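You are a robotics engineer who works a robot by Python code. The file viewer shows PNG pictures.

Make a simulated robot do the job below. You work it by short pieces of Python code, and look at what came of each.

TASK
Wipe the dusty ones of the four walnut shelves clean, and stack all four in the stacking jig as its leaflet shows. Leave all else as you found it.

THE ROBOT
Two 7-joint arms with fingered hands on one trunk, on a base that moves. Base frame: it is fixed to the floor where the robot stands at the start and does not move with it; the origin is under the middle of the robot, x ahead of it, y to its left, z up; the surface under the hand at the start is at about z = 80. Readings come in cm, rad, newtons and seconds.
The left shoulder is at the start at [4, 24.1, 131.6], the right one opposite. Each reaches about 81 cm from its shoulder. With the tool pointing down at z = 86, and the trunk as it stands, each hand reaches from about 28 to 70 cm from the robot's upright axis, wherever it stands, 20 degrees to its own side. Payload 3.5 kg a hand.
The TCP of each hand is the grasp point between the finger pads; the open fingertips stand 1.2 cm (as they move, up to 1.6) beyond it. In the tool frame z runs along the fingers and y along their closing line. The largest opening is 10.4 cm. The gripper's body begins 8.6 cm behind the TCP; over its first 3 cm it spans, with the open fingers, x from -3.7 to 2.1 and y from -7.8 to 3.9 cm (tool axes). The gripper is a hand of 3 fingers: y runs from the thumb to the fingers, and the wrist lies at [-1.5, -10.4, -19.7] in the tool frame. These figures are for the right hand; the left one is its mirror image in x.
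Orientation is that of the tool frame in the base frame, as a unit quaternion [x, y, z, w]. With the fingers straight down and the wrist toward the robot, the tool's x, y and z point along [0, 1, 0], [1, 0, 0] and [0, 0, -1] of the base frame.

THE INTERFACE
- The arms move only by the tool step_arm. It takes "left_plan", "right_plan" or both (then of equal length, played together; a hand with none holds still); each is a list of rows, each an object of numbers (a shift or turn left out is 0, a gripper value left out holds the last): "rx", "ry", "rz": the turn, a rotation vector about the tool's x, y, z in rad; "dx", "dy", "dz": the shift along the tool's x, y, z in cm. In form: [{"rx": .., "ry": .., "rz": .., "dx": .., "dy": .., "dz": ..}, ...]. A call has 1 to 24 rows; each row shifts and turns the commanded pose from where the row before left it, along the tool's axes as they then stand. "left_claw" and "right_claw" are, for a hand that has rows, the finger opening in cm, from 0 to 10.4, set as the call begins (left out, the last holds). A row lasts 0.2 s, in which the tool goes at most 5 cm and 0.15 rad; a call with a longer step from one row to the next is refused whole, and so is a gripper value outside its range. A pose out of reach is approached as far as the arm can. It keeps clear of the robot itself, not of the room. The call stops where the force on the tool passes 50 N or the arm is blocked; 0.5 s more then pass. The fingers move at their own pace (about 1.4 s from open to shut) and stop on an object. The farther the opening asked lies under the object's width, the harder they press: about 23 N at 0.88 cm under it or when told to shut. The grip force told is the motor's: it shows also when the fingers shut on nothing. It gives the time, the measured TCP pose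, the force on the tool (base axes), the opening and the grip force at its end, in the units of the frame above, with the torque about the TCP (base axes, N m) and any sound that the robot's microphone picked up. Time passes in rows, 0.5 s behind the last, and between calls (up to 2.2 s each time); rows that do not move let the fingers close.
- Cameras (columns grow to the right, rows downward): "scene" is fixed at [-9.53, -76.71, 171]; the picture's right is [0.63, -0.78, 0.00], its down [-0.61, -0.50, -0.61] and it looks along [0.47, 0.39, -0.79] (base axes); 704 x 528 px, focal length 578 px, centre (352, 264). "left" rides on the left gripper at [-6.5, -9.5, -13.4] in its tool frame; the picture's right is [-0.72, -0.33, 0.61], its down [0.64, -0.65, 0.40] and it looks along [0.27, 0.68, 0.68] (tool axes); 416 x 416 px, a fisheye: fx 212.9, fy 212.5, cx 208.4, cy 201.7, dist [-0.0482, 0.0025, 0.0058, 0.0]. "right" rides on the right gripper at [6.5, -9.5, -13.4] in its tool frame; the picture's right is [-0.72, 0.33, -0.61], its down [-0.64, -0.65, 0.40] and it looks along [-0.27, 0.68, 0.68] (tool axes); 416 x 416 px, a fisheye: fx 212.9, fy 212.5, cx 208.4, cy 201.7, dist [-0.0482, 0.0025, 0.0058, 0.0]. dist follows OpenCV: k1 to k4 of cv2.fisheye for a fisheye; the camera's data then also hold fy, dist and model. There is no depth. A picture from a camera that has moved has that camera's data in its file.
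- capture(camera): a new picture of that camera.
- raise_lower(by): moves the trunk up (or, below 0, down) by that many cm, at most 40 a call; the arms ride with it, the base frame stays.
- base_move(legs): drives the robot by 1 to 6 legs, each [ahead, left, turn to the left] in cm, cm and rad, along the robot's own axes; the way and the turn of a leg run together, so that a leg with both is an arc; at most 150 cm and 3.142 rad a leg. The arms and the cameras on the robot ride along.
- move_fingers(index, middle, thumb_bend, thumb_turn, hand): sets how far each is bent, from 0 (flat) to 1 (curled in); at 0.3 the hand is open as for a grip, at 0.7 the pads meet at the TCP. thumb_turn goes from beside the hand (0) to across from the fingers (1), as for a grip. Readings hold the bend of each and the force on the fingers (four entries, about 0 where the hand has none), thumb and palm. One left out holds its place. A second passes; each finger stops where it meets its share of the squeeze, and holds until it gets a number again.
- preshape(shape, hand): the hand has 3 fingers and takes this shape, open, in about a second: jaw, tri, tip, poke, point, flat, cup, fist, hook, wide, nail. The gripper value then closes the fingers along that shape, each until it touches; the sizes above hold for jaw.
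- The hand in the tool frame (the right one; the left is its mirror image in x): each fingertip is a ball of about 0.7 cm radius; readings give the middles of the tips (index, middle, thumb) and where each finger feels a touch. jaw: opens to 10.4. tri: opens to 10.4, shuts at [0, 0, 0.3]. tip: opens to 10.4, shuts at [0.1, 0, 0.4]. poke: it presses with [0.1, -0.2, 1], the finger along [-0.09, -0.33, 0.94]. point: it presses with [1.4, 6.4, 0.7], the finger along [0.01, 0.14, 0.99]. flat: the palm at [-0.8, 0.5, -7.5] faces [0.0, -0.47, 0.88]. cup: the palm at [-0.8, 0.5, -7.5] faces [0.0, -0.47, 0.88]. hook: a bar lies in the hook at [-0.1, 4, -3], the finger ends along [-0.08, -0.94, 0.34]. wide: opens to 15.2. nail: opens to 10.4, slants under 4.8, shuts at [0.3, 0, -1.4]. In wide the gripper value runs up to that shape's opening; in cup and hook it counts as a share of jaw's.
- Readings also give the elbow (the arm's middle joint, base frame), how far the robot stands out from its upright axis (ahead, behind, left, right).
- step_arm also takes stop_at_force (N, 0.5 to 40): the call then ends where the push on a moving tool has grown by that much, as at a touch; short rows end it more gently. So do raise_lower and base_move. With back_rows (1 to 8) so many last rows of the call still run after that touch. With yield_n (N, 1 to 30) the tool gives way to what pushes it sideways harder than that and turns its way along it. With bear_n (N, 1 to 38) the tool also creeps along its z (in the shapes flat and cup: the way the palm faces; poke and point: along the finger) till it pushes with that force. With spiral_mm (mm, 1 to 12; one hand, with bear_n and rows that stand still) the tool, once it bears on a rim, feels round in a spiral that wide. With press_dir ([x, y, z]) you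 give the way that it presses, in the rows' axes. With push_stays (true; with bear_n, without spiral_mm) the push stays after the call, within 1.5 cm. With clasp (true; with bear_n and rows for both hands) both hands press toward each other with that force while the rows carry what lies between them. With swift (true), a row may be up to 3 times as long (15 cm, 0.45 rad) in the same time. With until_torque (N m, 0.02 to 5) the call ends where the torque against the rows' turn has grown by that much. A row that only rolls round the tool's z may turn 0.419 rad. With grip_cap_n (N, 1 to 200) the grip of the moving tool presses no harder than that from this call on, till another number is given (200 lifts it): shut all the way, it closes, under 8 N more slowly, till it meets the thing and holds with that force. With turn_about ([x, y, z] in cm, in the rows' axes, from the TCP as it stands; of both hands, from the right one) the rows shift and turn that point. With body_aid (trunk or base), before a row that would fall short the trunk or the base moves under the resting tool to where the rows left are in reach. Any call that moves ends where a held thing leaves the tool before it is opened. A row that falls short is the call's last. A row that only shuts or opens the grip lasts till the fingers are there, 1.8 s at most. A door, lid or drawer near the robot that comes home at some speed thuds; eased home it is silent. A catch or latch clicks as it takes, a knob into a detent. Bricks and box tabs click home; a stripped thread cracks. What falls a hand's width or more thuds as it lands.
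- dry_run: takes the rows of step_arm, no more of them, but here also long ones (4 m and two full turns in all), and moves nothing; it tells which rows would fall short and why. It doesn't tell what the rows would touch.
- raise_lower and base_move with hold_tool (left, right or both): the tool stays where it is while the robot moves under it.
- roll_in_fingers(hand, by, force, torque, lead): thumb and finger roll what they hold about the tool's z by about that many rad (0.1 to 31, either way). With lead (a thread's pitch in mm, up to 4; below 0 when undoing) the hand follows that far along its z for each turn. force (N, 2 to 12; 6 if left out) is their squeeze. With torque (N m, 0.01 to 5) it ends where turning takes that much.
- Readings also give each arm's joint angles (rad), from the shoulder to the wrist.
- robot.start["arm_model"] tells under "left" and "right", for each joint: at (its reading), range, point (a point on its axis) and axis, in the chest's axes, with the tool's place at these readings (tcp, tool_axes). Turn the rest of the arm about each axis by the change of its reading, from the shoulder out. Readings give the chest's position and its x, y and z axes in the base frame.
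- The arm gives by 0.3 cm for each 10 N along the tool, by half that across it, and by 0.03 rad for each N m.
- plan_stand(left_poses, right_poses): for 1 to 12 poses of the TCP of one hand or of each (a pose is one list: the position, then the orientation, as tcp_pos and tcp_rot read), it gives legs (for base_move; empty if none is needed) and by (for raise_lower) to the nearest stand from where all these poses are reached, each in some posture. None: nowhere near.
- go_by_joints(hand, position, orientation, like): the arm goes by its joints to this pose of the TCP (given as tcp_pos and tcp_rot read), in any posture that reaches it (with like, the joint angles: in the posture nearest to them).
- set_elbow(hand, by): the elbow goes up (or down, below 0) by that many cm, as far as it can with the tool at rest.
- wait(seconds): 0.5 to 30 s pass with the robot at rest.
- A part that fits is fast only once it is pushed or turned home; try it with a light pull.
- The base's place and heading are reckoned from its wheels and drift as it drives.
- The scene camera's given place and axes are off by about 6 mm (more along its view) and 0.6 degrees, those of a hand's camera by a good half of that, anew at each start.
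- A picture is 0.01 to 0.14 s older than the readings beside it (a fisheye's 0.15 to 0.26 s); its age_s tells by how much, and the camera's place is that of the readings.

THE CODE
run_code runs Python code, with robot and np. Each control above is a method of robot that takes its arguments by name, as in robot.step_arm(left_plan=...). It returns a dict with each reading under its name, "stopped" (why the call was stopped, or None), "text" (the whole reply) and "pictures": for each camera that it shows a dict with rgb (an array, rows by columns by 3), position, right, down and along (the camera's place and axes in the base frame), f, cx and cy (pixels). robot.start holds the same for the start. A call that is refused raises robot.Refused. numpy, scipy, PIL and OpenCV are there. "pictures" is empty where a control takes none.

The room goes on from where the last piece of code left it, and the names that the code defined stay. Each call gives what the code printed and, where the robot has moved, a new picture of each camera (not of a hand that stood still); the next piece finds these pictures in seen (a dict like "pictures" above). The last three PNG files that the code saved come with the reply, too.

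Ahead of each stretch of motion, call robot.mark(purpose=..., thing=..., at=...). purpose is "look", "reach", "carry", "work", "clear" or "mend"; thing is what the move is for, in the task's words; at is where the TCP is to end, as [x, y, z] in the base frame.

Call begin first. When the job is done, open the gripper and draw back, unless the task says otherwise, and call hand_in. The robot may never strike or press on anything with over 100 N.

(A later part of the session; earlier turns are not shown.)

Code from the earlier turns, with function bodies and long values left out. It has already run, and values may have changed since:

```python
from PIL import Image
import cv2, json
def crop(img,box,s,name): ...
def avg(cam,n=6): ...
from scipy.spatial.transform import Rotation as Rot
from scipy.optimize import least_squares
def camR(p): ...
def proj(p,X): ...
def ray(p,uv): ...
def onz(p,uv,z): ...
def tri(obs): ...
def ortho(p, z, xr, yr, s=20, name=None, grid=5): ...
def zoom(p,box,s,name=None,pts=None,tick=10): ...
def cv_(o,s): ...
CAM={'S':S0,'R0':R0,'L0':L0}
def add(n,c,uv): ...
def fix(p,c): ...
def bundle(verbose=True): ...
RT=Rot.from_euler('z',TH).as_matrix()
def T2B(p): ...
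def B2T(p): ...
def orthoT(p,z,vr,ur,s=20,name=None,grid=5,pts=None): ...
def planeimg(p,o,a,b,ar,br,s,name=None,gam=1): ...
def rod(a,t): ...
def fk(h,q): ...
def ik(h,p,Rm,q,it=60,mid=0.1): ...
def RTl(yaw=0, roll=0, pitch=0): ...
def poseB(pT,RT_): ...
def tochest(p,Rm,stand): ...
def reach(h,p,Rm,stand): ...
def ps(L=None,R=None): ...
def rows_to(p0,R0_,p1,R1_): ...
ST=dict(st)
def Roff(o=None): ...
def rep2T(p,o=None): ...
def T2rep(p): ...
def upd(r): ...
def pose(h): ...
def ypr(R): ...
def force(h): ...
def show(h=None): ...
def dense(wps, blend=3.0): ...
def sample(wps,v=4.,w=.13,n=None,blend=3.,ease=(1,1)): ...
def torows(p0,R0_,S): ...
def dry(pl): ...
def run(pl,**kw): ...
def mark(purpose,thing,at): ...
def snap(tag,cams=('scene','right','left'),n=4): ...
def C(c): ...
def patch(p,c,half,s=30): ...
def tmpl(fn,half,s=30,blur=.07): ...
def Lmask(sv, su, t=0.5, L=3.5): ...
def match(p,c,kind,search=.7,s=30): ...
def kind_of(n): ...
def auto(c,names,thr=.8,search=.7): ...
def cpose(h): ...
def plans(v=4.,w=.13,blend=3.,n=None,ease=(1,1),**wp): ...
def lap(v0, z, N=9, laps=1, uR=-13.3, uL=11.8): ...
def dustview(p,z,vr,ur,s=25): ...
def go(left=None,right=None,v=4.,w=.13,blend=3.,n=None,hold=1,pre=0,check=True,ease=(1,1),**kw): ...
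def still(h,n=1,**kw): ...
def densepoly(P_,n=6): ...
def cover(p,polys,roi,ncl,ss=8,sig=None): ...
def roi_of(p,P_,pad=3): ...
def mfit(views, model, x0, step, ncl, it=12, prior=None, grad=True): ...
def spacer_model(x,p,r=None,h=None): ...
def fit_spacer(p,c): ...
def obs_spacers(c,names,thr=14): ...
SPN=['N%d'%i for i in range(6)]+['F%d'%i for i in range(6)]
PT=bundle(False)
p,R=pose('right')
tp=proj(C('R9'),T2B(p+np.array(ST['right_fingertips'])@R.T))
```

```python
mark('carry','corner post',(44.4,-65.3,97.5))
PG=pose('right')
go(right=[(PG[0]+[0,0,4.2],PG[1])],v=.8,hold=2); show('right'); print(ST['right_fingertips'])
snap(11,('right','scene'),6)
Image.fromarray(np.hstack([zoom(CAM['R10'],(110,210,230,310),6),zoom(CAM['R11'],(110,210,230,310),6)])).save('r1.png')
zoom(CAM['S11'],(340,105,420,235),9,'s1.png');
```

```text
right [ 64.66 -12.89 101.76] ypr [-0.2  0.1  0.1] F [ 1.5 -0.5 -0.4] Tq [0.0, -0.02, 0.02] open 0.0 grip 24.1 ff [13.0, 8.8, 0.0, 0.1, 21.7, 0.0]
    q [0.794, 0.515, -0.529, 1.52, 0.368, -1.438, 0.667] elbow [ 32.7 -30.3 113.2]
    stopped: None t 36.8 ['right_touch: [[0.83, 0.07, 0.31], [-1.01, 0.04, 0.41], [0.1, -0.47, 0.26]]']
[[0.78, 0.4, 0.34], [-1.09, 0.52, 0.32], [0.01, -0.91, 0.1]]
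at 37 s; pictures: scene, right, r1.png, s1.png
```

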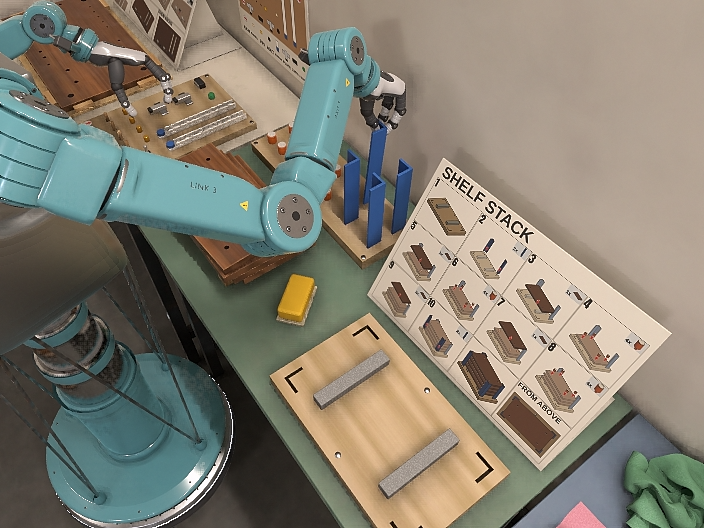

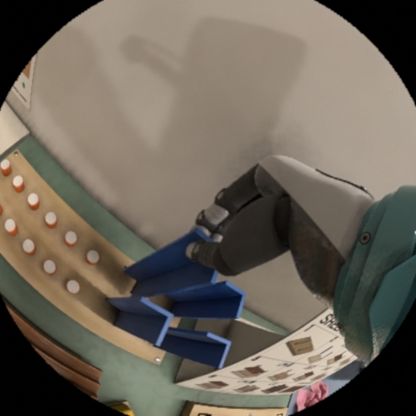

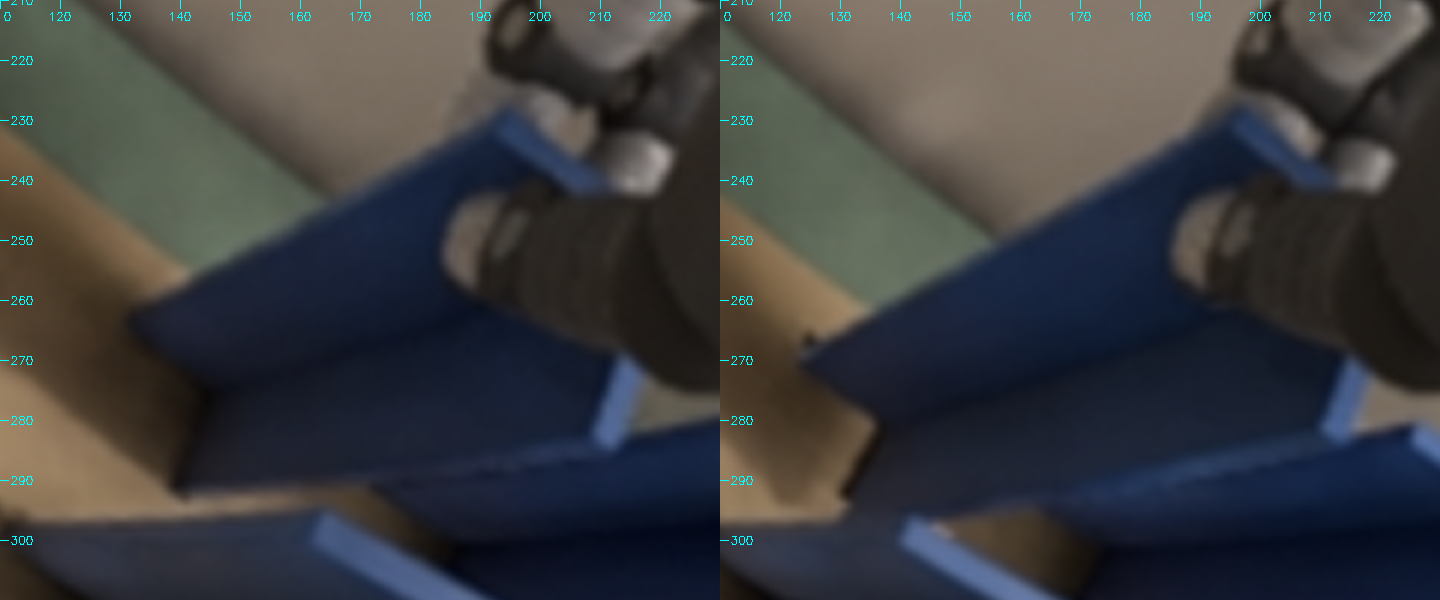

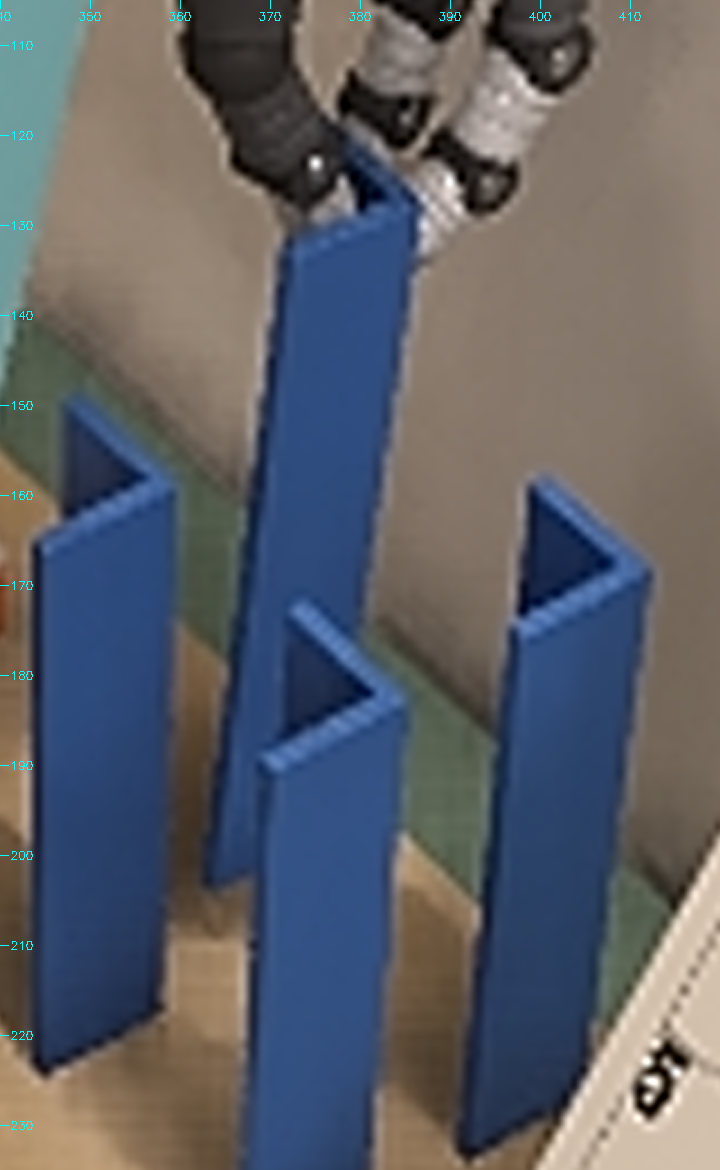

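```python
Rp_=RTl(0,0,3)
W=[((64.6,-12.2,104.2),RTl(0,0,1),1),((64.6,-7.3,105),RTl(0,0,2),2),((51.3,-7.3,105),Rp_,3),((50.5,-24,105),Rp_,6),((44.5,-38,104.5),Rp_,8),((44.5,-65.25,104),Rp_,1.5),((44.5,-65.25,102.3),Rp_)]
go(right=W,v=4.2,hold=2); show('right'); print(ST['right_fingertips'])
snap(12,('right','scene'),8)
zoom(CAM['R12'],(90,210,230,330),8,'r1.png',proj(C('R12'),[PT['jFR']]));
zoom(CAM['S12'],(440,380,560,510),8,'s1.png');
```

```text
right [ 44.52 -65.37 102.29] ypr [-0.  -0.2  2.9] F [ 0.4  0.  -0.2] Tq [0.01, 0.0, 0.03] open 0.0 grip 22.8 ff [13.5, 9.1, 0.0, 0.0, 22.5, 0.0]
    q [-0.517, 1.021, 1.004, 1.197, 1.401, -1.115, -0.628] elbow [ 10.7 -49.7 119.5]
    stopped: None t 41.5 ['right_touch: [[0.7, 0.04, 0.3], [-1.33, -0.1, 0.27], [-0.1, -0.58, 0.18]]']
[[0.68, 0.55, 0.4], [-1.45, 0.39, 0.35], [0.01, -0.91, 0.1]]
at 42 s; pictures: scene, right, r1.png, s1.png
```

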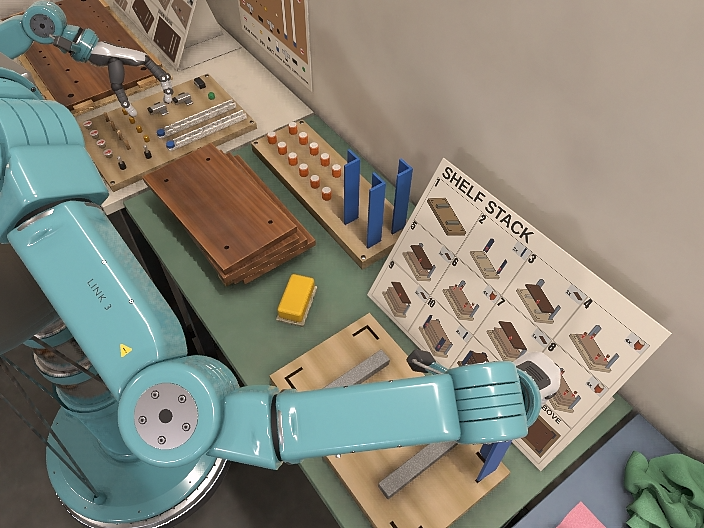

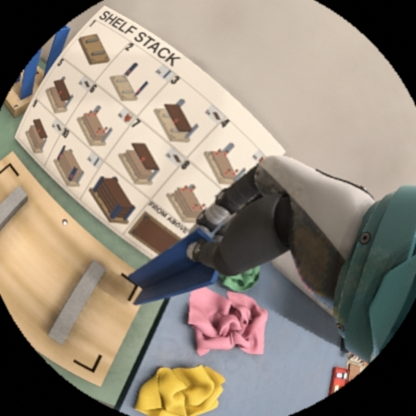

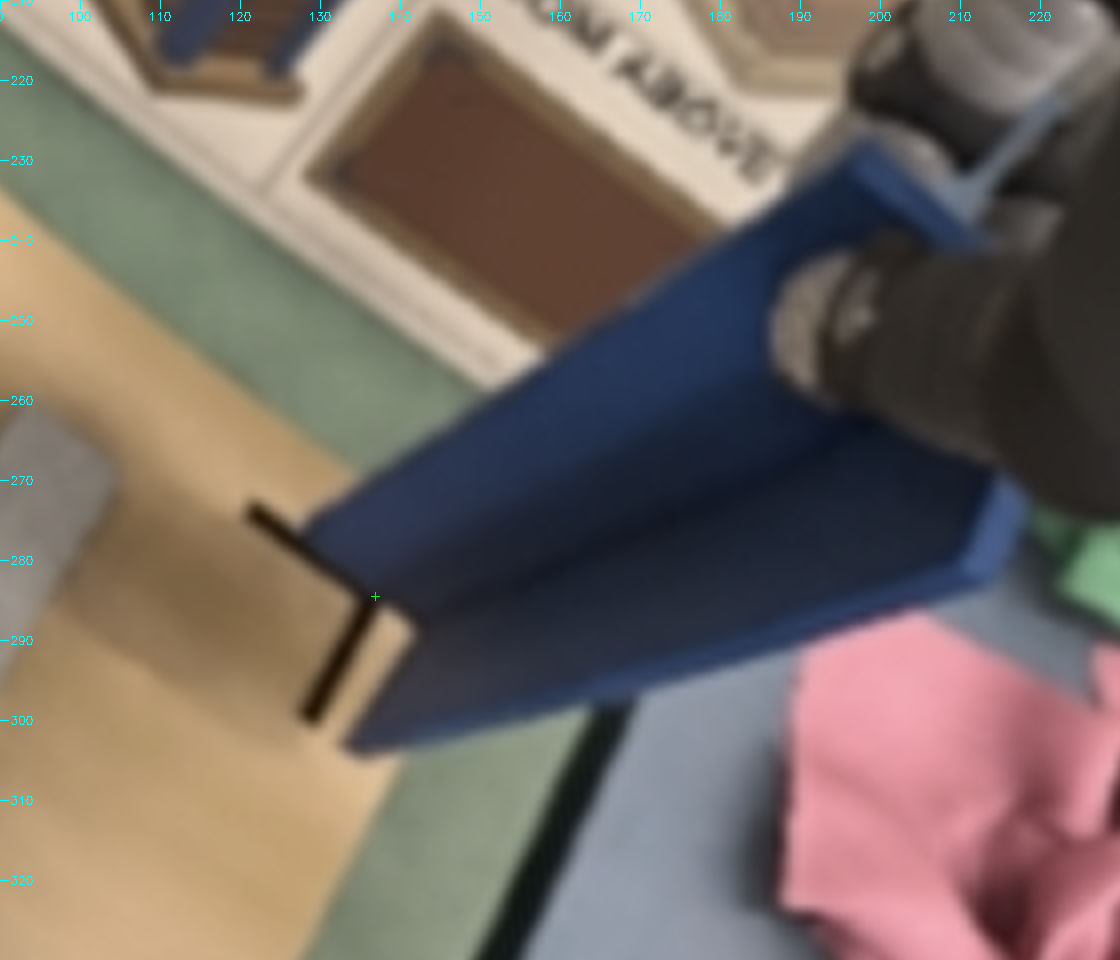

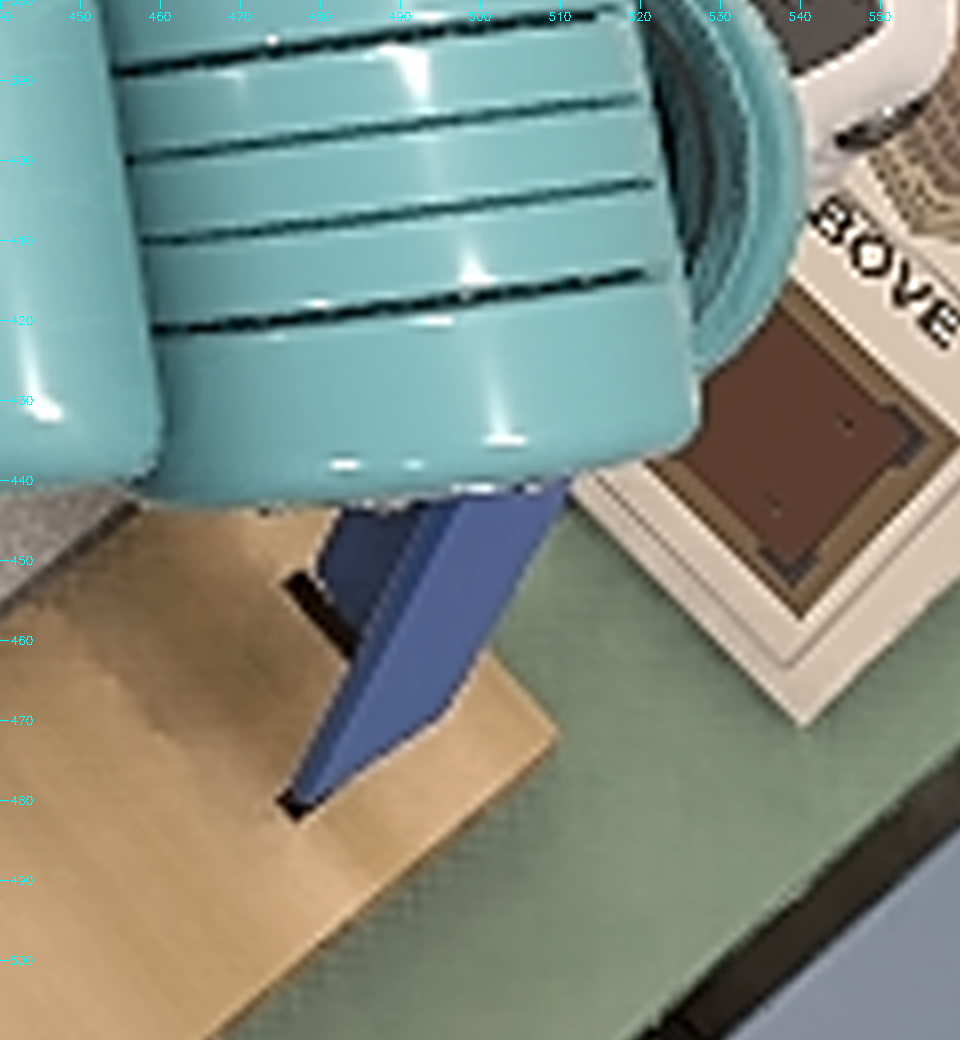

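```python
from scipy.ndimage import map_coordinates, gaussian_filter1d
PTK,PLG,PLEN=.42,3.4,17.8
def post_outline():
    t=PTK/2; L=PLG-t
    return np.array([(t,-t),(t,L),(-t,L),(-t,t),(-L,t),(-L,-t)])   # own frame: as it stands in the tray (legs to -v and +u)
def post_world(x,Ln=None):
    Ln=Ln or PLEN; o=post_outline(); Rm=Rot.from_rotvec([x[3],x[4],0]).as_matrix()@Rot.from_euler('z',x[5]).as_matrix()
    return np.c_[o,np.zeros(6)]@Rm.T+x[:3], np.c_[o,np.full(6,Ln)]@Rm.T+x[:3],Rm
def post_faces(x,Ln=None):
    b,t,_=post_world(x,Ln); return [densepoly([b[i],b[(i+1)%6],t[(i+1)%6],t[i]],10) for i in range(6)]+[densepoly(b),densepoly(t)]
def post_samples(x,Ln=None):
    b,t,_=post_world(x,Ln); S=[];Dd=[]
    for i in range(6):
        j=(i+1)%6
        for A,B_,n in ((b[i],t[i],26),(b[i],b[j],8),(t[i],t[j],8)):
            if np.linalg.norm(A-B_)<1: n=1
            tt=(np.arange(n)+1)/(n+1); S+=list(A+tt[:,None]*(B_-A)); Dd+=[(B_-A)/np.linalg.norm(B_-A)]*n
    return np.array(S),np.array(Dd)
def sil_edges(p,S,Dd,faces,rng,inside_ok,valid=None):
    ss=4; H_,W_=p['rgb'].shape[:2]; m=np.zeros((H_*ss,W_*ss),np.uint8)
    for F in faces: cv2.fillPoly(m,[np.round(((proj(p,T2B(F))+.5)*ss-.5)*16).astype(np.int32)],1,cv2.LINE_8,4)
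    uv=proj(p,T2B(S)); d=proj(p,T2B(S+.05*Dd))-uv; d/=np.linalg.norm(d,axis=1)[:,None]+1e-12; nrm=np.stack([d[:,1],-d[:,0]],1)
    g=lambda q:map_coordinates(m,((q+.5)*ss-.5)[:,::-1].T,order=0)
    a,b=g(uv+.5*nrm),g(uv-.5*nrm); out=[]; img=p['rgb'].astype(np.float32); k=np.arange(-rng-2.5,rng+2.51,.25)
    for i in np.where(a!=b)[0]:
        n_=nrm[i] if a[i]==0 else -nrm[i]
        if not(3<uv[i,0]<W_-3 and 3<uv[i,1]<H_-3): continue
        if valid is not None and not valid(uv[i]): continue
        q=uv[i]+k[:,None]*n_; pr=np.stack([map_coordinates(img[...,c],q[:,::-1].T,order=1) for c in range(3)],1)
        G=np.linalg.norm(gaussian_filter1d(pr,2,axis=0,order=1),axis=1)*4; G[np.abs(k)>rng]=0
        best=None
        for j in range(10,len(k)-10):
            if G[j]>=G[j-1] and G[j]>G[j+1] and G[j-1]>0 and G[j+1]>0 and G[j]>9 and inside_ok(pr[j-7],pr[j+7]) and (best is None or G[j]>G[best]): best=j
        if best is None: continue
        j=best; dj=.5*(G[j-1]-G[j+1])/(G[j-1]-2*G[j]+G[j+1]); out.append((i,uv[i]+(k[j]+dj*.25)*n_,n_))
    return out
isblue=lambda c:(c[2]-c[0]>6 and c[2]>c[1]*1.08)
def blue_ok(a,b): return (isblue(a) or (a.max()<70 and a[2]>=a[0])) and not(isblue(b) and b[0]<80) and b.max()>75
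def fit_post(cams,x0,freeL=False,prior=None,rngs=(5,3,2,1.5,1.5),draw=None):
    x=np.r_[x0,PLEN]
    for rng in rngs:
        S,Dd=post_samples(x,x[6]); F=post_faces(x,x[6]); E=[sil_edges(p,S,Dd,F,rng,blue_ok) for p in cams]
        def res(y):
            S,_=post_samples(y,y[6]); r=[]
            for p,e in zip(cams,E):
                if e: r+=list(((proj(p,T2B(S[[i for i,_,_ in e]]))-np.array([q for _,q,_ in e]))*np.array([n for _,_,n in e])).sum(1)/.25)
            r.append((y[6]-PLEN)/(1 if freeL else .01))
            r+=list((y[:6]-x0)/np.array([2,2,2,.2,.2,.3]))
            if prior is not None: r+=list(prior(y))
            return np.array(r)
        so=least_squares(res,x,loss='cauchy',f_scale=1.5); x=so.x
    sd=np.sqrt(np.diag(np.linalg.inv(so.jac.T@so.jac)))
    print('post',x[:3].round(2),'tilt v,u,yaw',np.degrees(x[3:6]).round(2),'L',x[6].round(2),'n',[len(e) for e in E],'med',np.median(np.abs(so.fun)).round(2),'sd',sd[:3].round(2),np.degrees(sd[3:6]).round(2))
    if draw:
        ims=[]
        for p,e in zip(cams,E):
            r=roi_of(p,np.vstack(post_faces(x,x[6])),8); s=min(700/(r[3]-r[1]),800/(r[2]-r[0])); im=zoom(p,r,s,None,[q for _,q,_ in e])
            for Fc in post_faces(x,x[6]): cv2.polylines(im,[np.round((proj(p,T2B(Fc))-r[:2])*s).astype(np.int32)],True,(255,60,60),1)
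            ims.append(np.pad(im,((0,701-im.shape[0]),(0,0),(0,0))))
        Image.fromarray(np.hstack(ims)).save(draw)
    return x
auto('R12',['jFL','jNL']); PT['jNR']=T2B((27.55,-67.1,82.88)); auto('R12',['jNR','jFR'],.7)
PT=bundle(False)
for n in ('jFL','jNL','jFR','jNR'): print(n,B2T(PT[n]).round(2))
x=fit_post([C('R12'),C('S12')],np.array([44.3,-67.4,85.6,0,0,.05]),True,draw='fit.png')
```

```text
R12 
R12 jNR(-0.00 0.01 s0.97)
S rms 0.13 worst cFL 0.38
R0 rms 0.2 worst jcNL 0.6
L0 rms 0.16 worst pD 0.39
R2 rms 0.1 worst hFR 0.11
L7 rms 0.15 worst F4 0.38
R8 rms 0.34 worst jcNL 0.56
R9 rms 0.16 worst tNR 0.53
R12 rms 0.05 worst jNR 0.06
scene [-0.13  0.25  0.53] [-0.52  0.7  -0.25]
right [ 0.21 -0.04 -0.51] [0.1  0.04 0.29]
left [ 0.16  0.14 -0.3 ] [-0.14  0.16 -0.17]
jFL [ 44.36 -36.36  82.87]
jNL [ 27.55 -36.36  82.89]
jFR [ 44.34 -67.12  82.87]
jNR [ 27.53 -67.09  82.87]
post [ 43.57 -67.67  85.51] tilt v,u,yaw [-1.19  3.16 -6.86] L 17.46 n [58, 36] med 1.04 sd [0.03 0.01 0.06] [0.11 0.16 0.42]
at 42 s; pictures: fit.png
```

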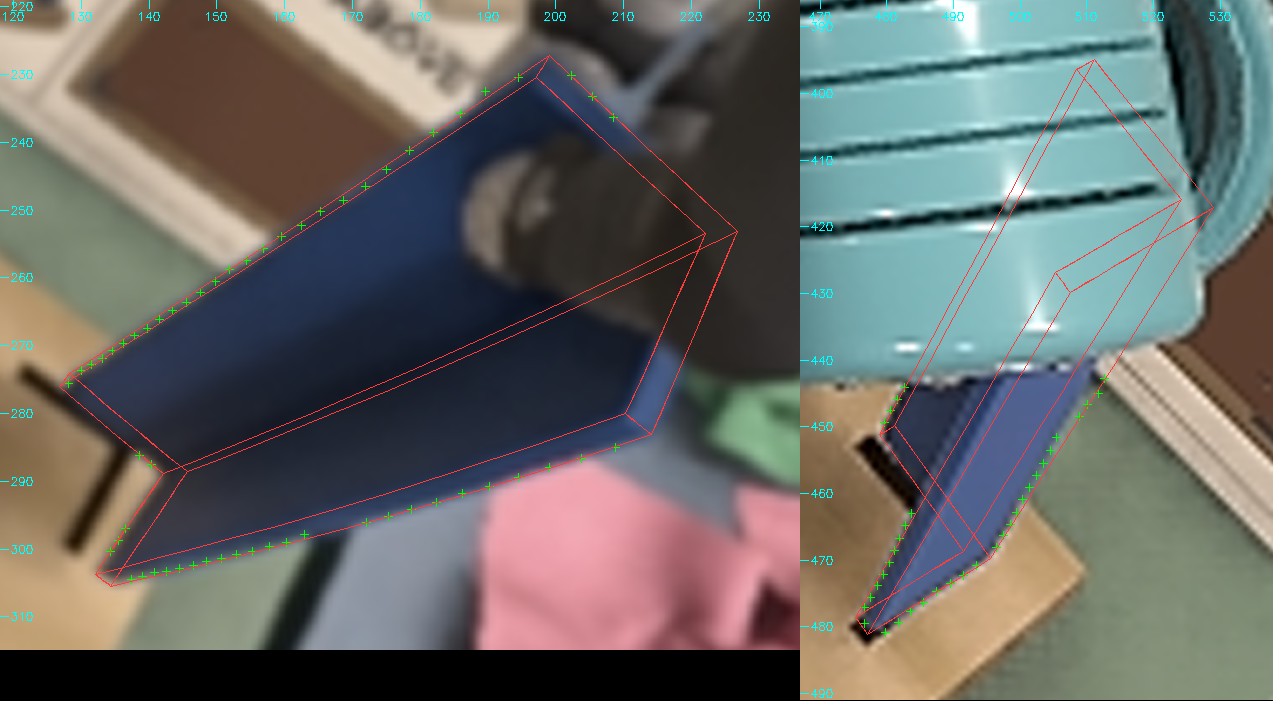

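```python
def fit_post(cams,x0,freeL=False,prior=None,rngs=(5,3,2,1.5,1.5),draw=None):
    x=np.r_[x0[:6],PLEN,np.zeros(len(cams))]
    for rng in rngs:
        S,Dd=post_samples(x,x[6]); F=post_faces(x,x[6]); E=[sil_edges(p,S,Dd,F,rng,blue_ok) for p in cams]
        def res(y):
            S,_=post_samples(y,y[6]); r=[]
            for k,(p,e) in enumerate(zip(cams,E)):
                if e: r+=list((((proj(p,T2B(S[[i for i,_,_ in e]]))-np.array([q for _,q,_ in e]))*np.array([n for _,_,n in e])).sum(1)-y[7+k])/.25)
            r.append((y[6]-PLEN)/(1 if freeL else .01)); r+=list((y[7:]-.3)/.3)
            r+=list((y[:6]-x0[:6])/np.array([2,2,2,.2,.2,.3]))
            if prior is not None: r+=list(prior(y))
            return np.array(r)
        so=least_squares(res,x,loss='cauchy',f_scale=1.5); x=so.x
    sd=np.sqrt(np.diag(np.linalg.inv(so.jac.T@so.jac)))
    print('post',x[:3].round(2),'tilt v,u,yaw',np.degrees(x[3:6]).round(2),'L',x[6].round(2),'bias',x[7:].round(2),'n',[len(e) for e in E],'med',np.median(np.abs(so.fun)).round(2),'sd',sd[:3].round(2),np.degrees(sd[3:6]).round(2))
    if draw:
        ims=[]
        for p,e in zip(cams,E):
            r=roi_of(p,np.vstack(post_faces(x,x[6])),8); s=min(700/(r[3]-r[1]),800/(r[2]-r[0])); im=zoom(p,r,s,None,[q for _,q,_ in e])
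            for Fc in post_faces(x,x[6]): cv2.polylines(im,[np.round((proj(p,T2B(Fc))-r[:2])*s).astype(np.int32)],True,(255,60,60),1)
            ims.append(np.pad(im,((0,701-im.shape[0]),(0,0),(0,0))))
        Image.fromarray(np.hstack(ims)).save(draw)
    return x
x=fit_post([C('R12'),C('S12')],x,True)
def retarget(h,x,tp,tyaw):
    # hand pose that puts the held post's foot at tp, upright with yaw tyaw
    p,R=pose(h); Rm=post_world(x)[2]; dR=Rot.from_euler('z',tyaw,degrees=True).as_matrix()@Rm.T
    return np.array(tp)+dR@(p-x[:3]),dR@R
def inhand(h,x):
    p,R=pose(h); Rm=post_world(x)[2]; return R.T@(x[:3]-p),R.T@Rm
def fromhand(h,ih):
    p,R=pose(h); Rm=R@ih[1]; zc=Rm[:,2]; rv=np.cross([0,0,1],zc); yaw=Rot.from_matrix(Rot.from_rotvec(rv).as_matrix().T@Rm).as_rotvec()[2]
    return np.r_[p+R@ih[0],rv[0],rv[1],yaw]
IH=inhand('right',x); print(IH[0])
tg=retarget('right',x,(44.34,-67.11,85.2),0); print(tg[0],ypr(tg[1]))
go(right=[tg],v=1,w=.05,hold=2); show('right'); print(ST['right_fingertips'])
snap(13,('right','scene'),8); PLEN=x[6]
x0=fromhand('right',IH); print('pred',x0[:3].round(2),np.degrees(x0[3:]).round(2))
x=fit_post([C('R13'),C('S13')],x0,True,draw='fit.png')
print(match(C('R13'),B2T(PT['jFR']),'jFR'),match(C('R13'),B2T(PT['jNR']),'jNR'))
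```

```text
post [ 43.52 -67.67  85.04] tilt v,u,yaw [-1.85  2.46 -5.9 ] L 18.34 bias [0.69 0.31] n [62, 38] med 0.39 sd [0.02 0.01 0.08] [0.11 0.14 0.32]
[-2.23997458 -1.8602847  17.19088906]
[ 44.40938686 -65.35080168 102.5466198 ] [5.89177455 1.64481875 5.34903743]
right [ 44.46 -65.21 102.46] ypr [6.1 1.9 5.4] F [-0.   0.5 -0.7] Tq [0.02, -0.03, -0.01] open 0.0 grip 22.5 ff [13.1, 8.4, 0.0, 0.0, 21.5, 0.1]
    q [-0.457, 1.038, 1.005, 1.084, 1.513, -1.18, -0.822] elbow [ 11.6 -50.2 119.2]
    stopped: None t 43.0 ['right_touch: [[0.63, 0.09, 0.34], [-1.32, -0.12, 0.33], [-0.07, -0.46, 0.23]]']
[[0.63, 0.54, 0.51], [-1.43, 0.28, 0.32], [-0.06, -1.03, 0.25]]
pred [ 44.4  -66.9   85.11] [ 0.23 -0.02  0.18]
post [ 44.49 -67.43  85.39] tilt v,u,yaw [-0.42 -0.27 -0.88] L 18.06 bias [ 0.44 -0.23] n [65, 11] med 0.36 sd [0.03 0.03 0.07] [0.13 0.21 0.71]
(array([ 44.30887555, -67.16945247,  82.87138742]), 0.8407137989997864) (array([ 27.46117339, -67.21419416,  82.87224493]), 0.9684222340583801)
at 43 s; pictures: scene, right, fit.png
```

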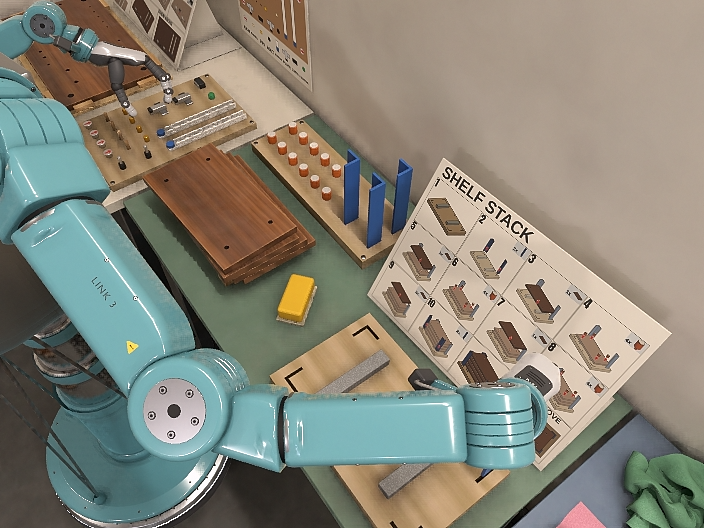

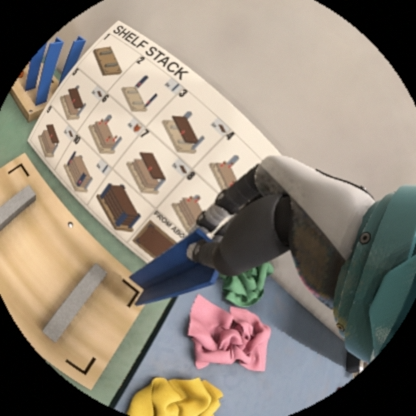

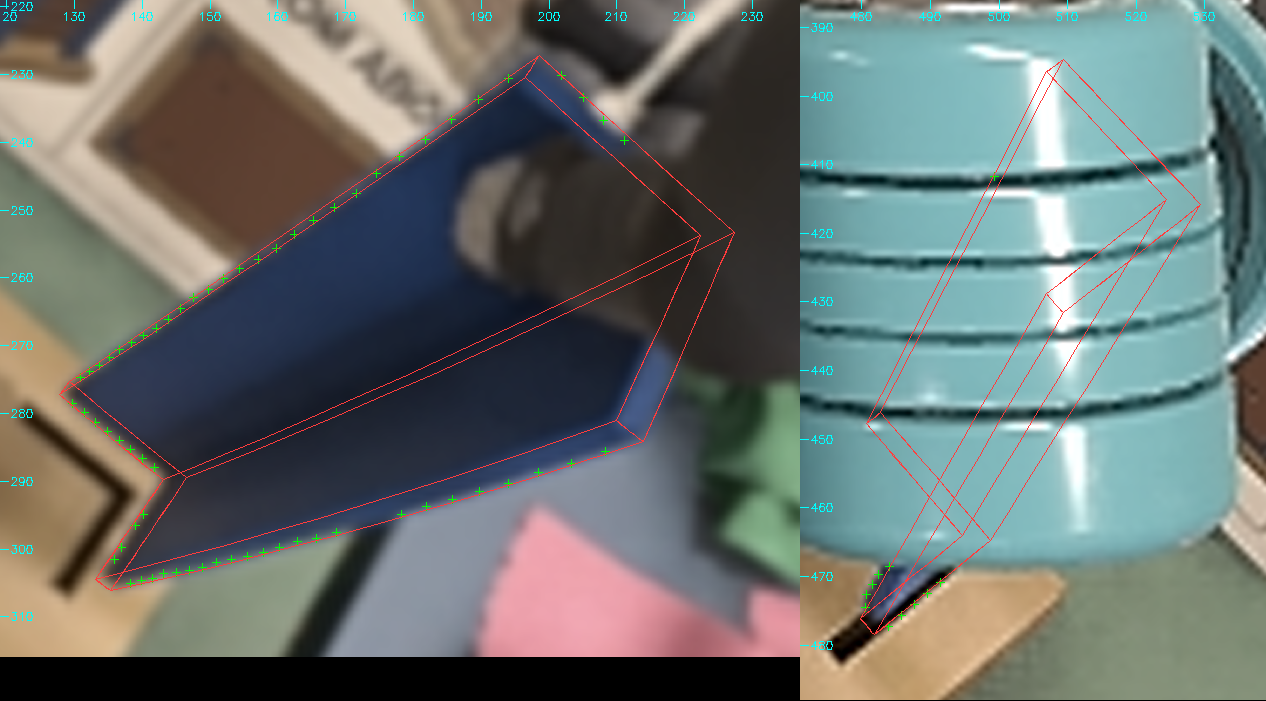

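```python
PLEN=18.0
x=fit_post([C('R13'),C('S13')],x)
IH=inhand('right',x); print(IH[0])
SL=match(C('R13'),B2T(PT['jFR']),'jFR')[0]
tg=retarget('right',x,(SL[0],SL[1],83.45),0); print(tg[0],ypr(tg[1]))
go(right=[tg],v=1.2,w=.05,hold=2); show('right'); print(ST['right_fingertips'])
snap(14,('right','scene'),8)
x0=fromhand('right',IH); print('pred',x0[:3].round(2),np.degrees(x0[3:]).round(2))
x=fit_post([C('R14')],x0,prior=lambda y:[(y[2]-x0[2])/.03],rngs=(2,1.5,1.5),draw='fit.png')
print(match(C('R14'),B2T(PT['jNR']),'jNR'))
Image.fromarray(np.hstack([orthoT(C('R14'),82.87,(39,47),(-70,-62),80,grid=1),orthoT(C('S14'),82.87,(39,47),(-70,-62),80,grid=1)])).save('o1.png')
```

```text
post [ 44.49 -67.43  85.41] tilt v,u,yaw [-0.38 -0.19 -0.84] L 18.0 bias [ 0.43 -0.25] n [66, 11] med 0.36 sd [0.03 0.03 0.05] [0.1  0.13 0.7 ]
[-2.76847259 -1.80003336 16.87575638]
[ 44.30597273 -65.05791323 100.51567044] [6.9136034  2.26201515 5.23998377]
right [ 44.18 -65.03 100.59] ypr [6.6 1.8 5.2] F [-0.9 -0.4  0. ] Tq [0.02, -0.04, 0.0] open 0.0 grip 23.0 ff [13.1, 8.4, 0.0, 0.0, 21.4, 0.0]
    q [-0.429, 1.018, 0.965, 1.059, 1.518, -1.159, -0.866] elbow [ 12.  -49.4 119. ]
    stopped: None t 44.3 ['right_touch: [[0.62, 0.12, 0.31], [-1.36, -0.03, 0.34], [-0.14, -0.55, 0.22]]']
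[[0.63, 0.54, 0.51], [-1.43, 0.28, 0.32], [-0.06, -1.03, 0.25]]
pred [ 44.19 -67.27  83.54] [-0.43 -0.05 -0.27]
post [ 44.51 -67.38  83.54] tilt v,u,yaw [-0.54 -0.67  0.03] L 18.0 bias [0.34] n [59] med 0.35 sd [0.05 0.04 0.03] [0.1  0.17 0.63]
(array([ 27.45890423, -67.29218349,  82.87224493]), 0.9692566394805908)
at 44 s; pictures: scene, right, fit.png, o1.png
```

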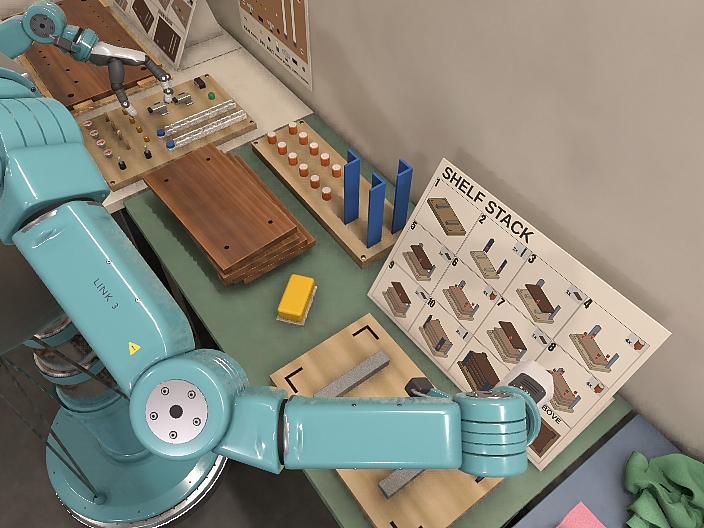

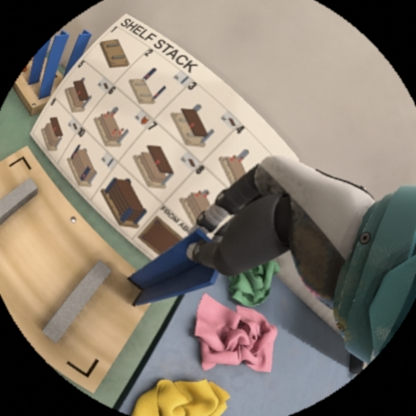

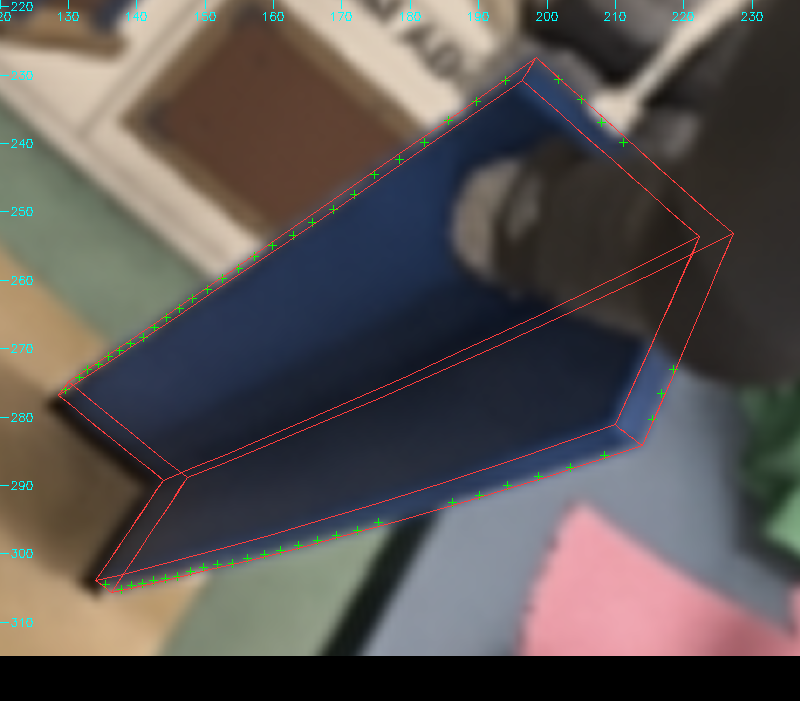

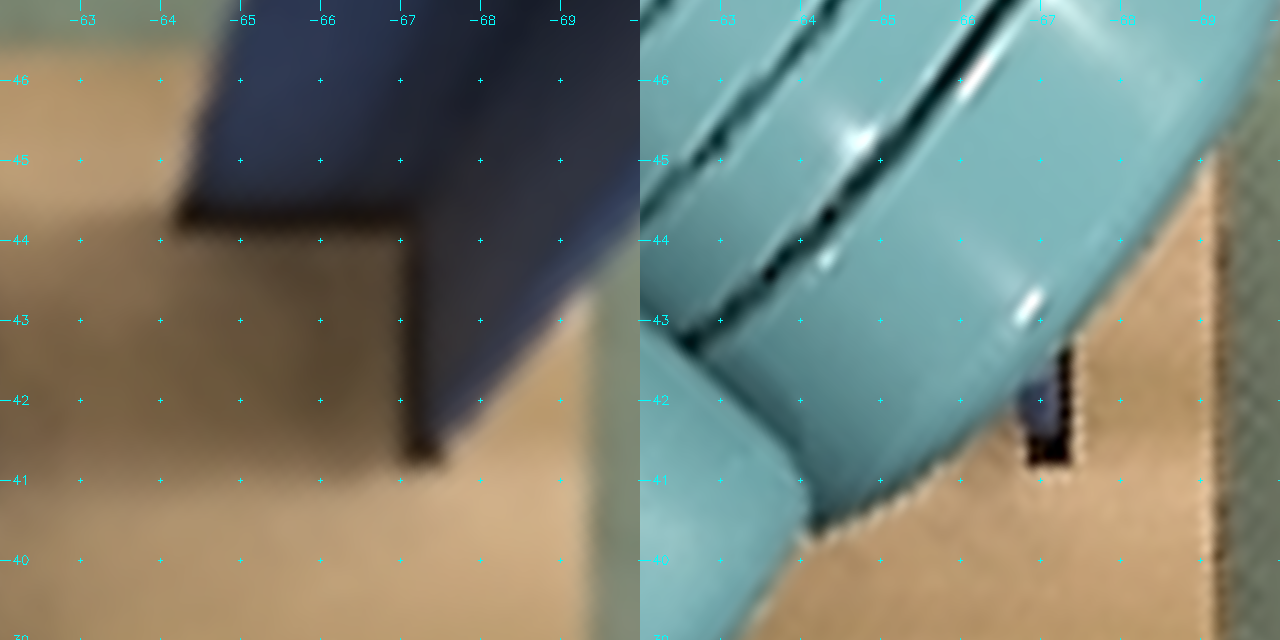

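```python
for c in CAM:
    if c[0]=='R' and 'state' in CAM[c]:
        s=CAM[c]['state']; p=np.array(s['right_tcp_pos']); R=Rot.from_quat(s['right_tcp_rot']).as_matrix()
        print(c,(R.T@(CAM[c]['position']-p)).round(2),np.degrees(Rot.from_matrix(R.T@camR(CAM[c]).T).as_rotvec()).round(2))
for c in ('R12','R13','R14'):
    print(c,[(match(C(c),B2T(PT[n]),n)[0]-B2T(PT[n]))[:2].round(2) for n in ('jNR',)])
Image.fromarray(np.hstack([zoom(CAM[c],(118,266,156,312),12) for c in ('R12','R13','R14')])).save('r1.png')
```

```text
R1 [  6.46  -9.58 -13.12] [-39.12  47.97 134.42]
R2 [  6.63  -9.52 -13.38] [-38.91  47.79 134.41]
R3 [  6.67  -9.4  -13.3 ] [-38.86  48.06 134.46]
R4 [  6.58  -9.45 -13.2 ] [-38.91  47.71 134.41]
R5 [  6.54  -9.61 -13.46] [-38.84  47.82 134.18]
R6 [  6.54  -9.61 -13.46] [-38.84  47.82 134.18]
R7 [  6.53  -9.43 -13.22] [-38.75  47.94 134.32]
R8 [  6.64  -9.45 -13.4 ] [-38.95  47.8  134.4 ]
R9 [  6.47  -9.61 -13.4 ] [-38.73  47.88 134.42]
R10 [  6.38  -9.48 -13.45] [-38.75  47.72 134.42]
R11 [  6.46  -9.53 -13.23] [-38.86  47.88 134.36]
R12 [  6.65  -9.53 -13.23] [-38.78  48.11 134.31]
R13 [  6.44  -9.51 -13.41] [-38.81  47.95 134.49]
R14 [  6.38  -9.45 -13.39] [-38.92  48.16 134.52]
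R12 [array([ 0.01, -0.  ])]
R13 [array([-0.07, -0.13])]
R14 [array([-0.07, -0.2 ])]
at 44 s; pictures: r1.png
```

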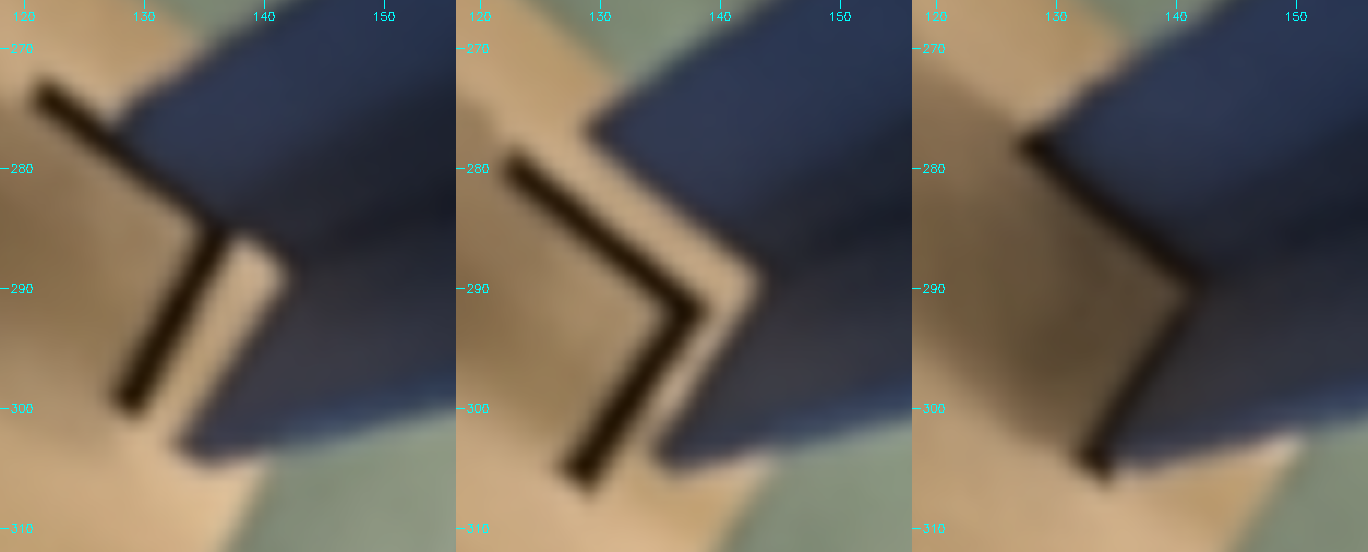

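```python
def camT(p): return B2T(p['position']),RT.T@camR(p).T     # camera pose in bench axes
def incam(p,x):
    o,R=camT(p); return R.T@(x[:3]-o),R.T@post_world(x)[2]
def fromcam(p,ic):
    o,R=camT(p); Rm=R@ic[1]; rv=np.cross([0,0,1],Rm[:,2]); yaw=Rot.from_matrix(Rot.from_rotvec(rv).as_matrix().T@Rm).as_rotvec()[2]
    return np.r_[o+R@ic[0],rv[0],rv[1],yaw]
x13=fit_post([C('R13'),C('S13')],np.array([44.49,-67.43,85.41,-.006,-.003,-.015]),rngs=(2,1.5))
IC=incam(C('R13'),x13); x14=fromcam(C('R14'),IC); print(x14[:3].round(2),np.degrees(x14[3:]).round(2))
o=orthoT(C('R14'),82.87,(39,47),(-70,-62),50,grid=0).astype(float)[...,0]
pv=o[:,int((-62+65.6)*50)-25:int((-62+65.6)*50)+25].mean(1); pu=o[int((47-42.8)*50)-25:int((47-42.8)*50)+25].mean(0)
for i in range(115,165,4): print(round(47-i/50,2),pv[i].round(0),'|',round(-62-(i+120)/50,2),pu[i+120].round(0))
```

```text
post [ 44.49 -67.43  85.41] tilt v,u,yaw [-0.38 -0.19 -0.83] L 18.0 bias [ 0.43 -0.25] n [66, 11] med 0.35 sd [0.03 0.03 0.05] [0.1  0.13 0.7 ]
[ 44.34 -67.32  83.56] [-0.39 -0.22 -0.35]
44.7 40.0 | -66.7 89.0
44.62 38.0 | -66.78 87.0
44.54 35.0 | -66.86 82.0
44.46 32.0 | -66.94 72.0
44.38 28.0 | -67.02 58.0
44.3 28.0 | -67.1 44.0
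44.22 33.0 | -67.18 36.0
44.14 44.0 | -67.26 37.0
44.06 58.0 | -67.34 43.0
43.98 70.0 | -67.42 48.0
43.9 78.0 | -67.5 50.0
43.82 83.0 | -67.58 52.0
43.74 84.0 | -67.66 52.0
at 44 s; pictures: none, as the robot has not moved
```

```python
mark('work','corner post',(44.2,-65,97.8))
p,R=pose('right')
go(right=[(p+[-.06,.04,-.2],R,.1),(p+[-.06,.04,-2.9],R)],v=.35,hold=1,stop_at_force=4); show('right'); print(pose('right')[0]-p); print(ST['text'][:400])
snap(15,('right','scene'),4)
Image.fromarray(np.hstack([zoom(CAM[c],(118,220,228,312),6) for c in ('R14','R15')])).save('r1.png')
```

```text
STOPPED stopped in row 7 (right hand): the force on the tool changed by as much as was asked; the commanded pose now lies on the row's line, as far along as the tool got
right [ 44.24 -65.06  99.54] ypr [6.6 1.8 5.2] F [0.5 1.  0.1] Tq [0.0, 0.02, 0.02] open 0.04 grip 23.1 ff [12.7, 9.7, 0.1, 0.0, 22.4, 0.0]
    q [-0.41, 1.009, 0.944, 1.04, 1.517, -1.147, -0.887] elbow [ 11.9 -49.4 118.4]
    stopped: stopped in row 7 (right hand): the force on the tool changed by as much as was asked; the commanded pose now lies on the row's line, as far along as the tool got t 46.1 ['right_touch: [[0.49, -0.01, 0.35], [-1.21, 0.13, 0.38], [-0.21, -0.38, 0.14]]']
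[ 0.05846823 -0.0261049  -1.05      ]
clock: 46.1
left_tcp_pos: [39.91, 14.59, 97.02]
left_tcp_rot: [0.753, 0.585, -0.239, 0.186]
left_ft_force: [0.2, 0.2, 0.3]
left_wrist_torque: [-0.01, -0.01, -0.01]
left_opening: 6.0
left_finger_force: 0.2
left_shape: jaw
left_bend: [0.47, 0.47, 0.47, 1.0]
left_finger forces: [0.0, 0.1, 0.1, 0.0, 0.0, 0.1]
left_fingertips: [[-0.61, 3.64, 0.4], [1.13, 3.66, 0.44], [0.05, -3.82, 0.29]]
left_joint ang
at 46 s; pictures: scene, right, r1.png
```

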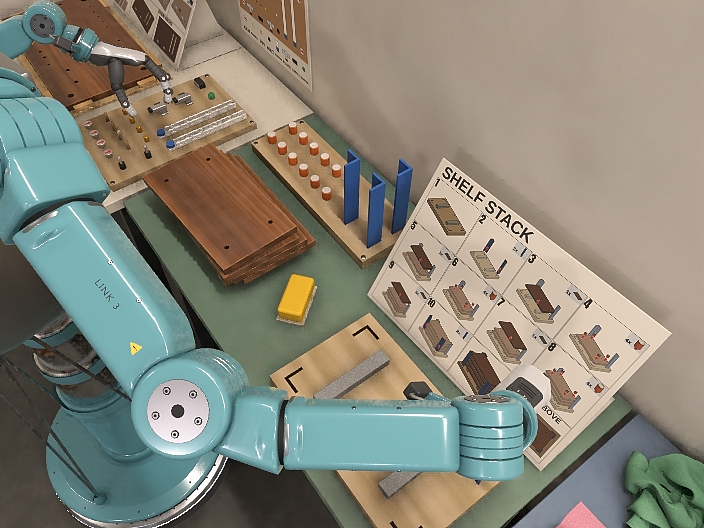

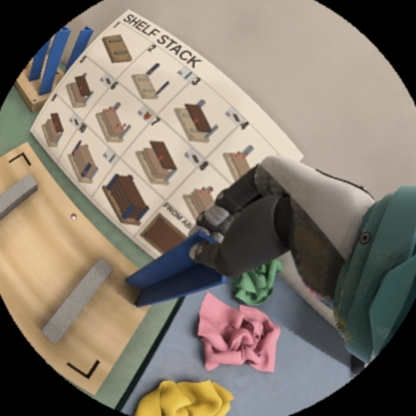

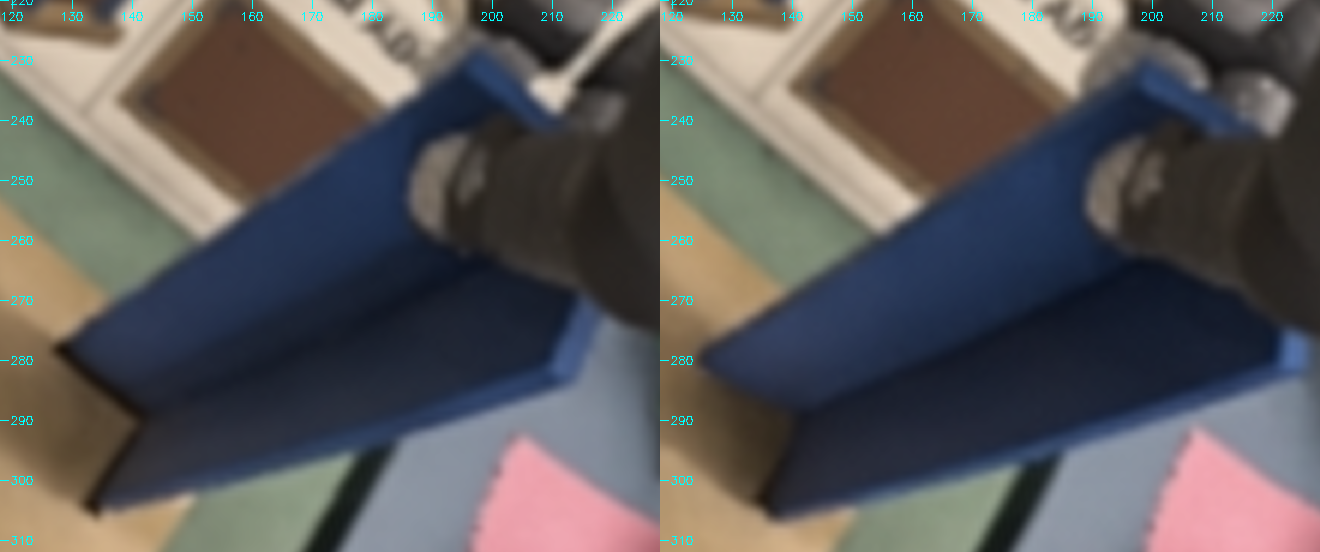

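```python
print(ST['right_fingertips'],ST['right_bend'])
x0=fromcam(C('R15'),IC); x0[5]=np.radians(15); x0[2]=82.8
x15=fit_post([C('R15')],x0,prior=lambda y:[(y[2]-82.8)/.1],rngs=(6,4,3,2,1.5,1.5),draw='fit.png')
print(match(C('R15'),B2T(PT['jNR']),'jNR')[0]-B2T(PT['jNR']))
Image.fromarray(np.hstack([orthoT(C('R15'),82.87,(39,47),(-70,-62),80,grid=1),orthoT(C('S15'),82.87,(39,47),(-70,-62),80,grid=1)])).save('o1.png')
```

```text
[[0.58, 0.38, 0.25], [-1.02, 0.63, 0.41], [-0.28, -0.9, 0.18]] [0.71, 0.7, 0.67, 1.0]
post [ 43.89 -66.54  82.76] tilt v,u,yaw [ 1.26  2.31 15.89] L 18.0 bias [0.79] n [57] med 0.32 sd [0.08 0.06 0.08] [0.12 0.16 1.09]
[-0.22479282  0.03796734  0.        ]
at 46 s; pictures: fit.png, o1.png
```

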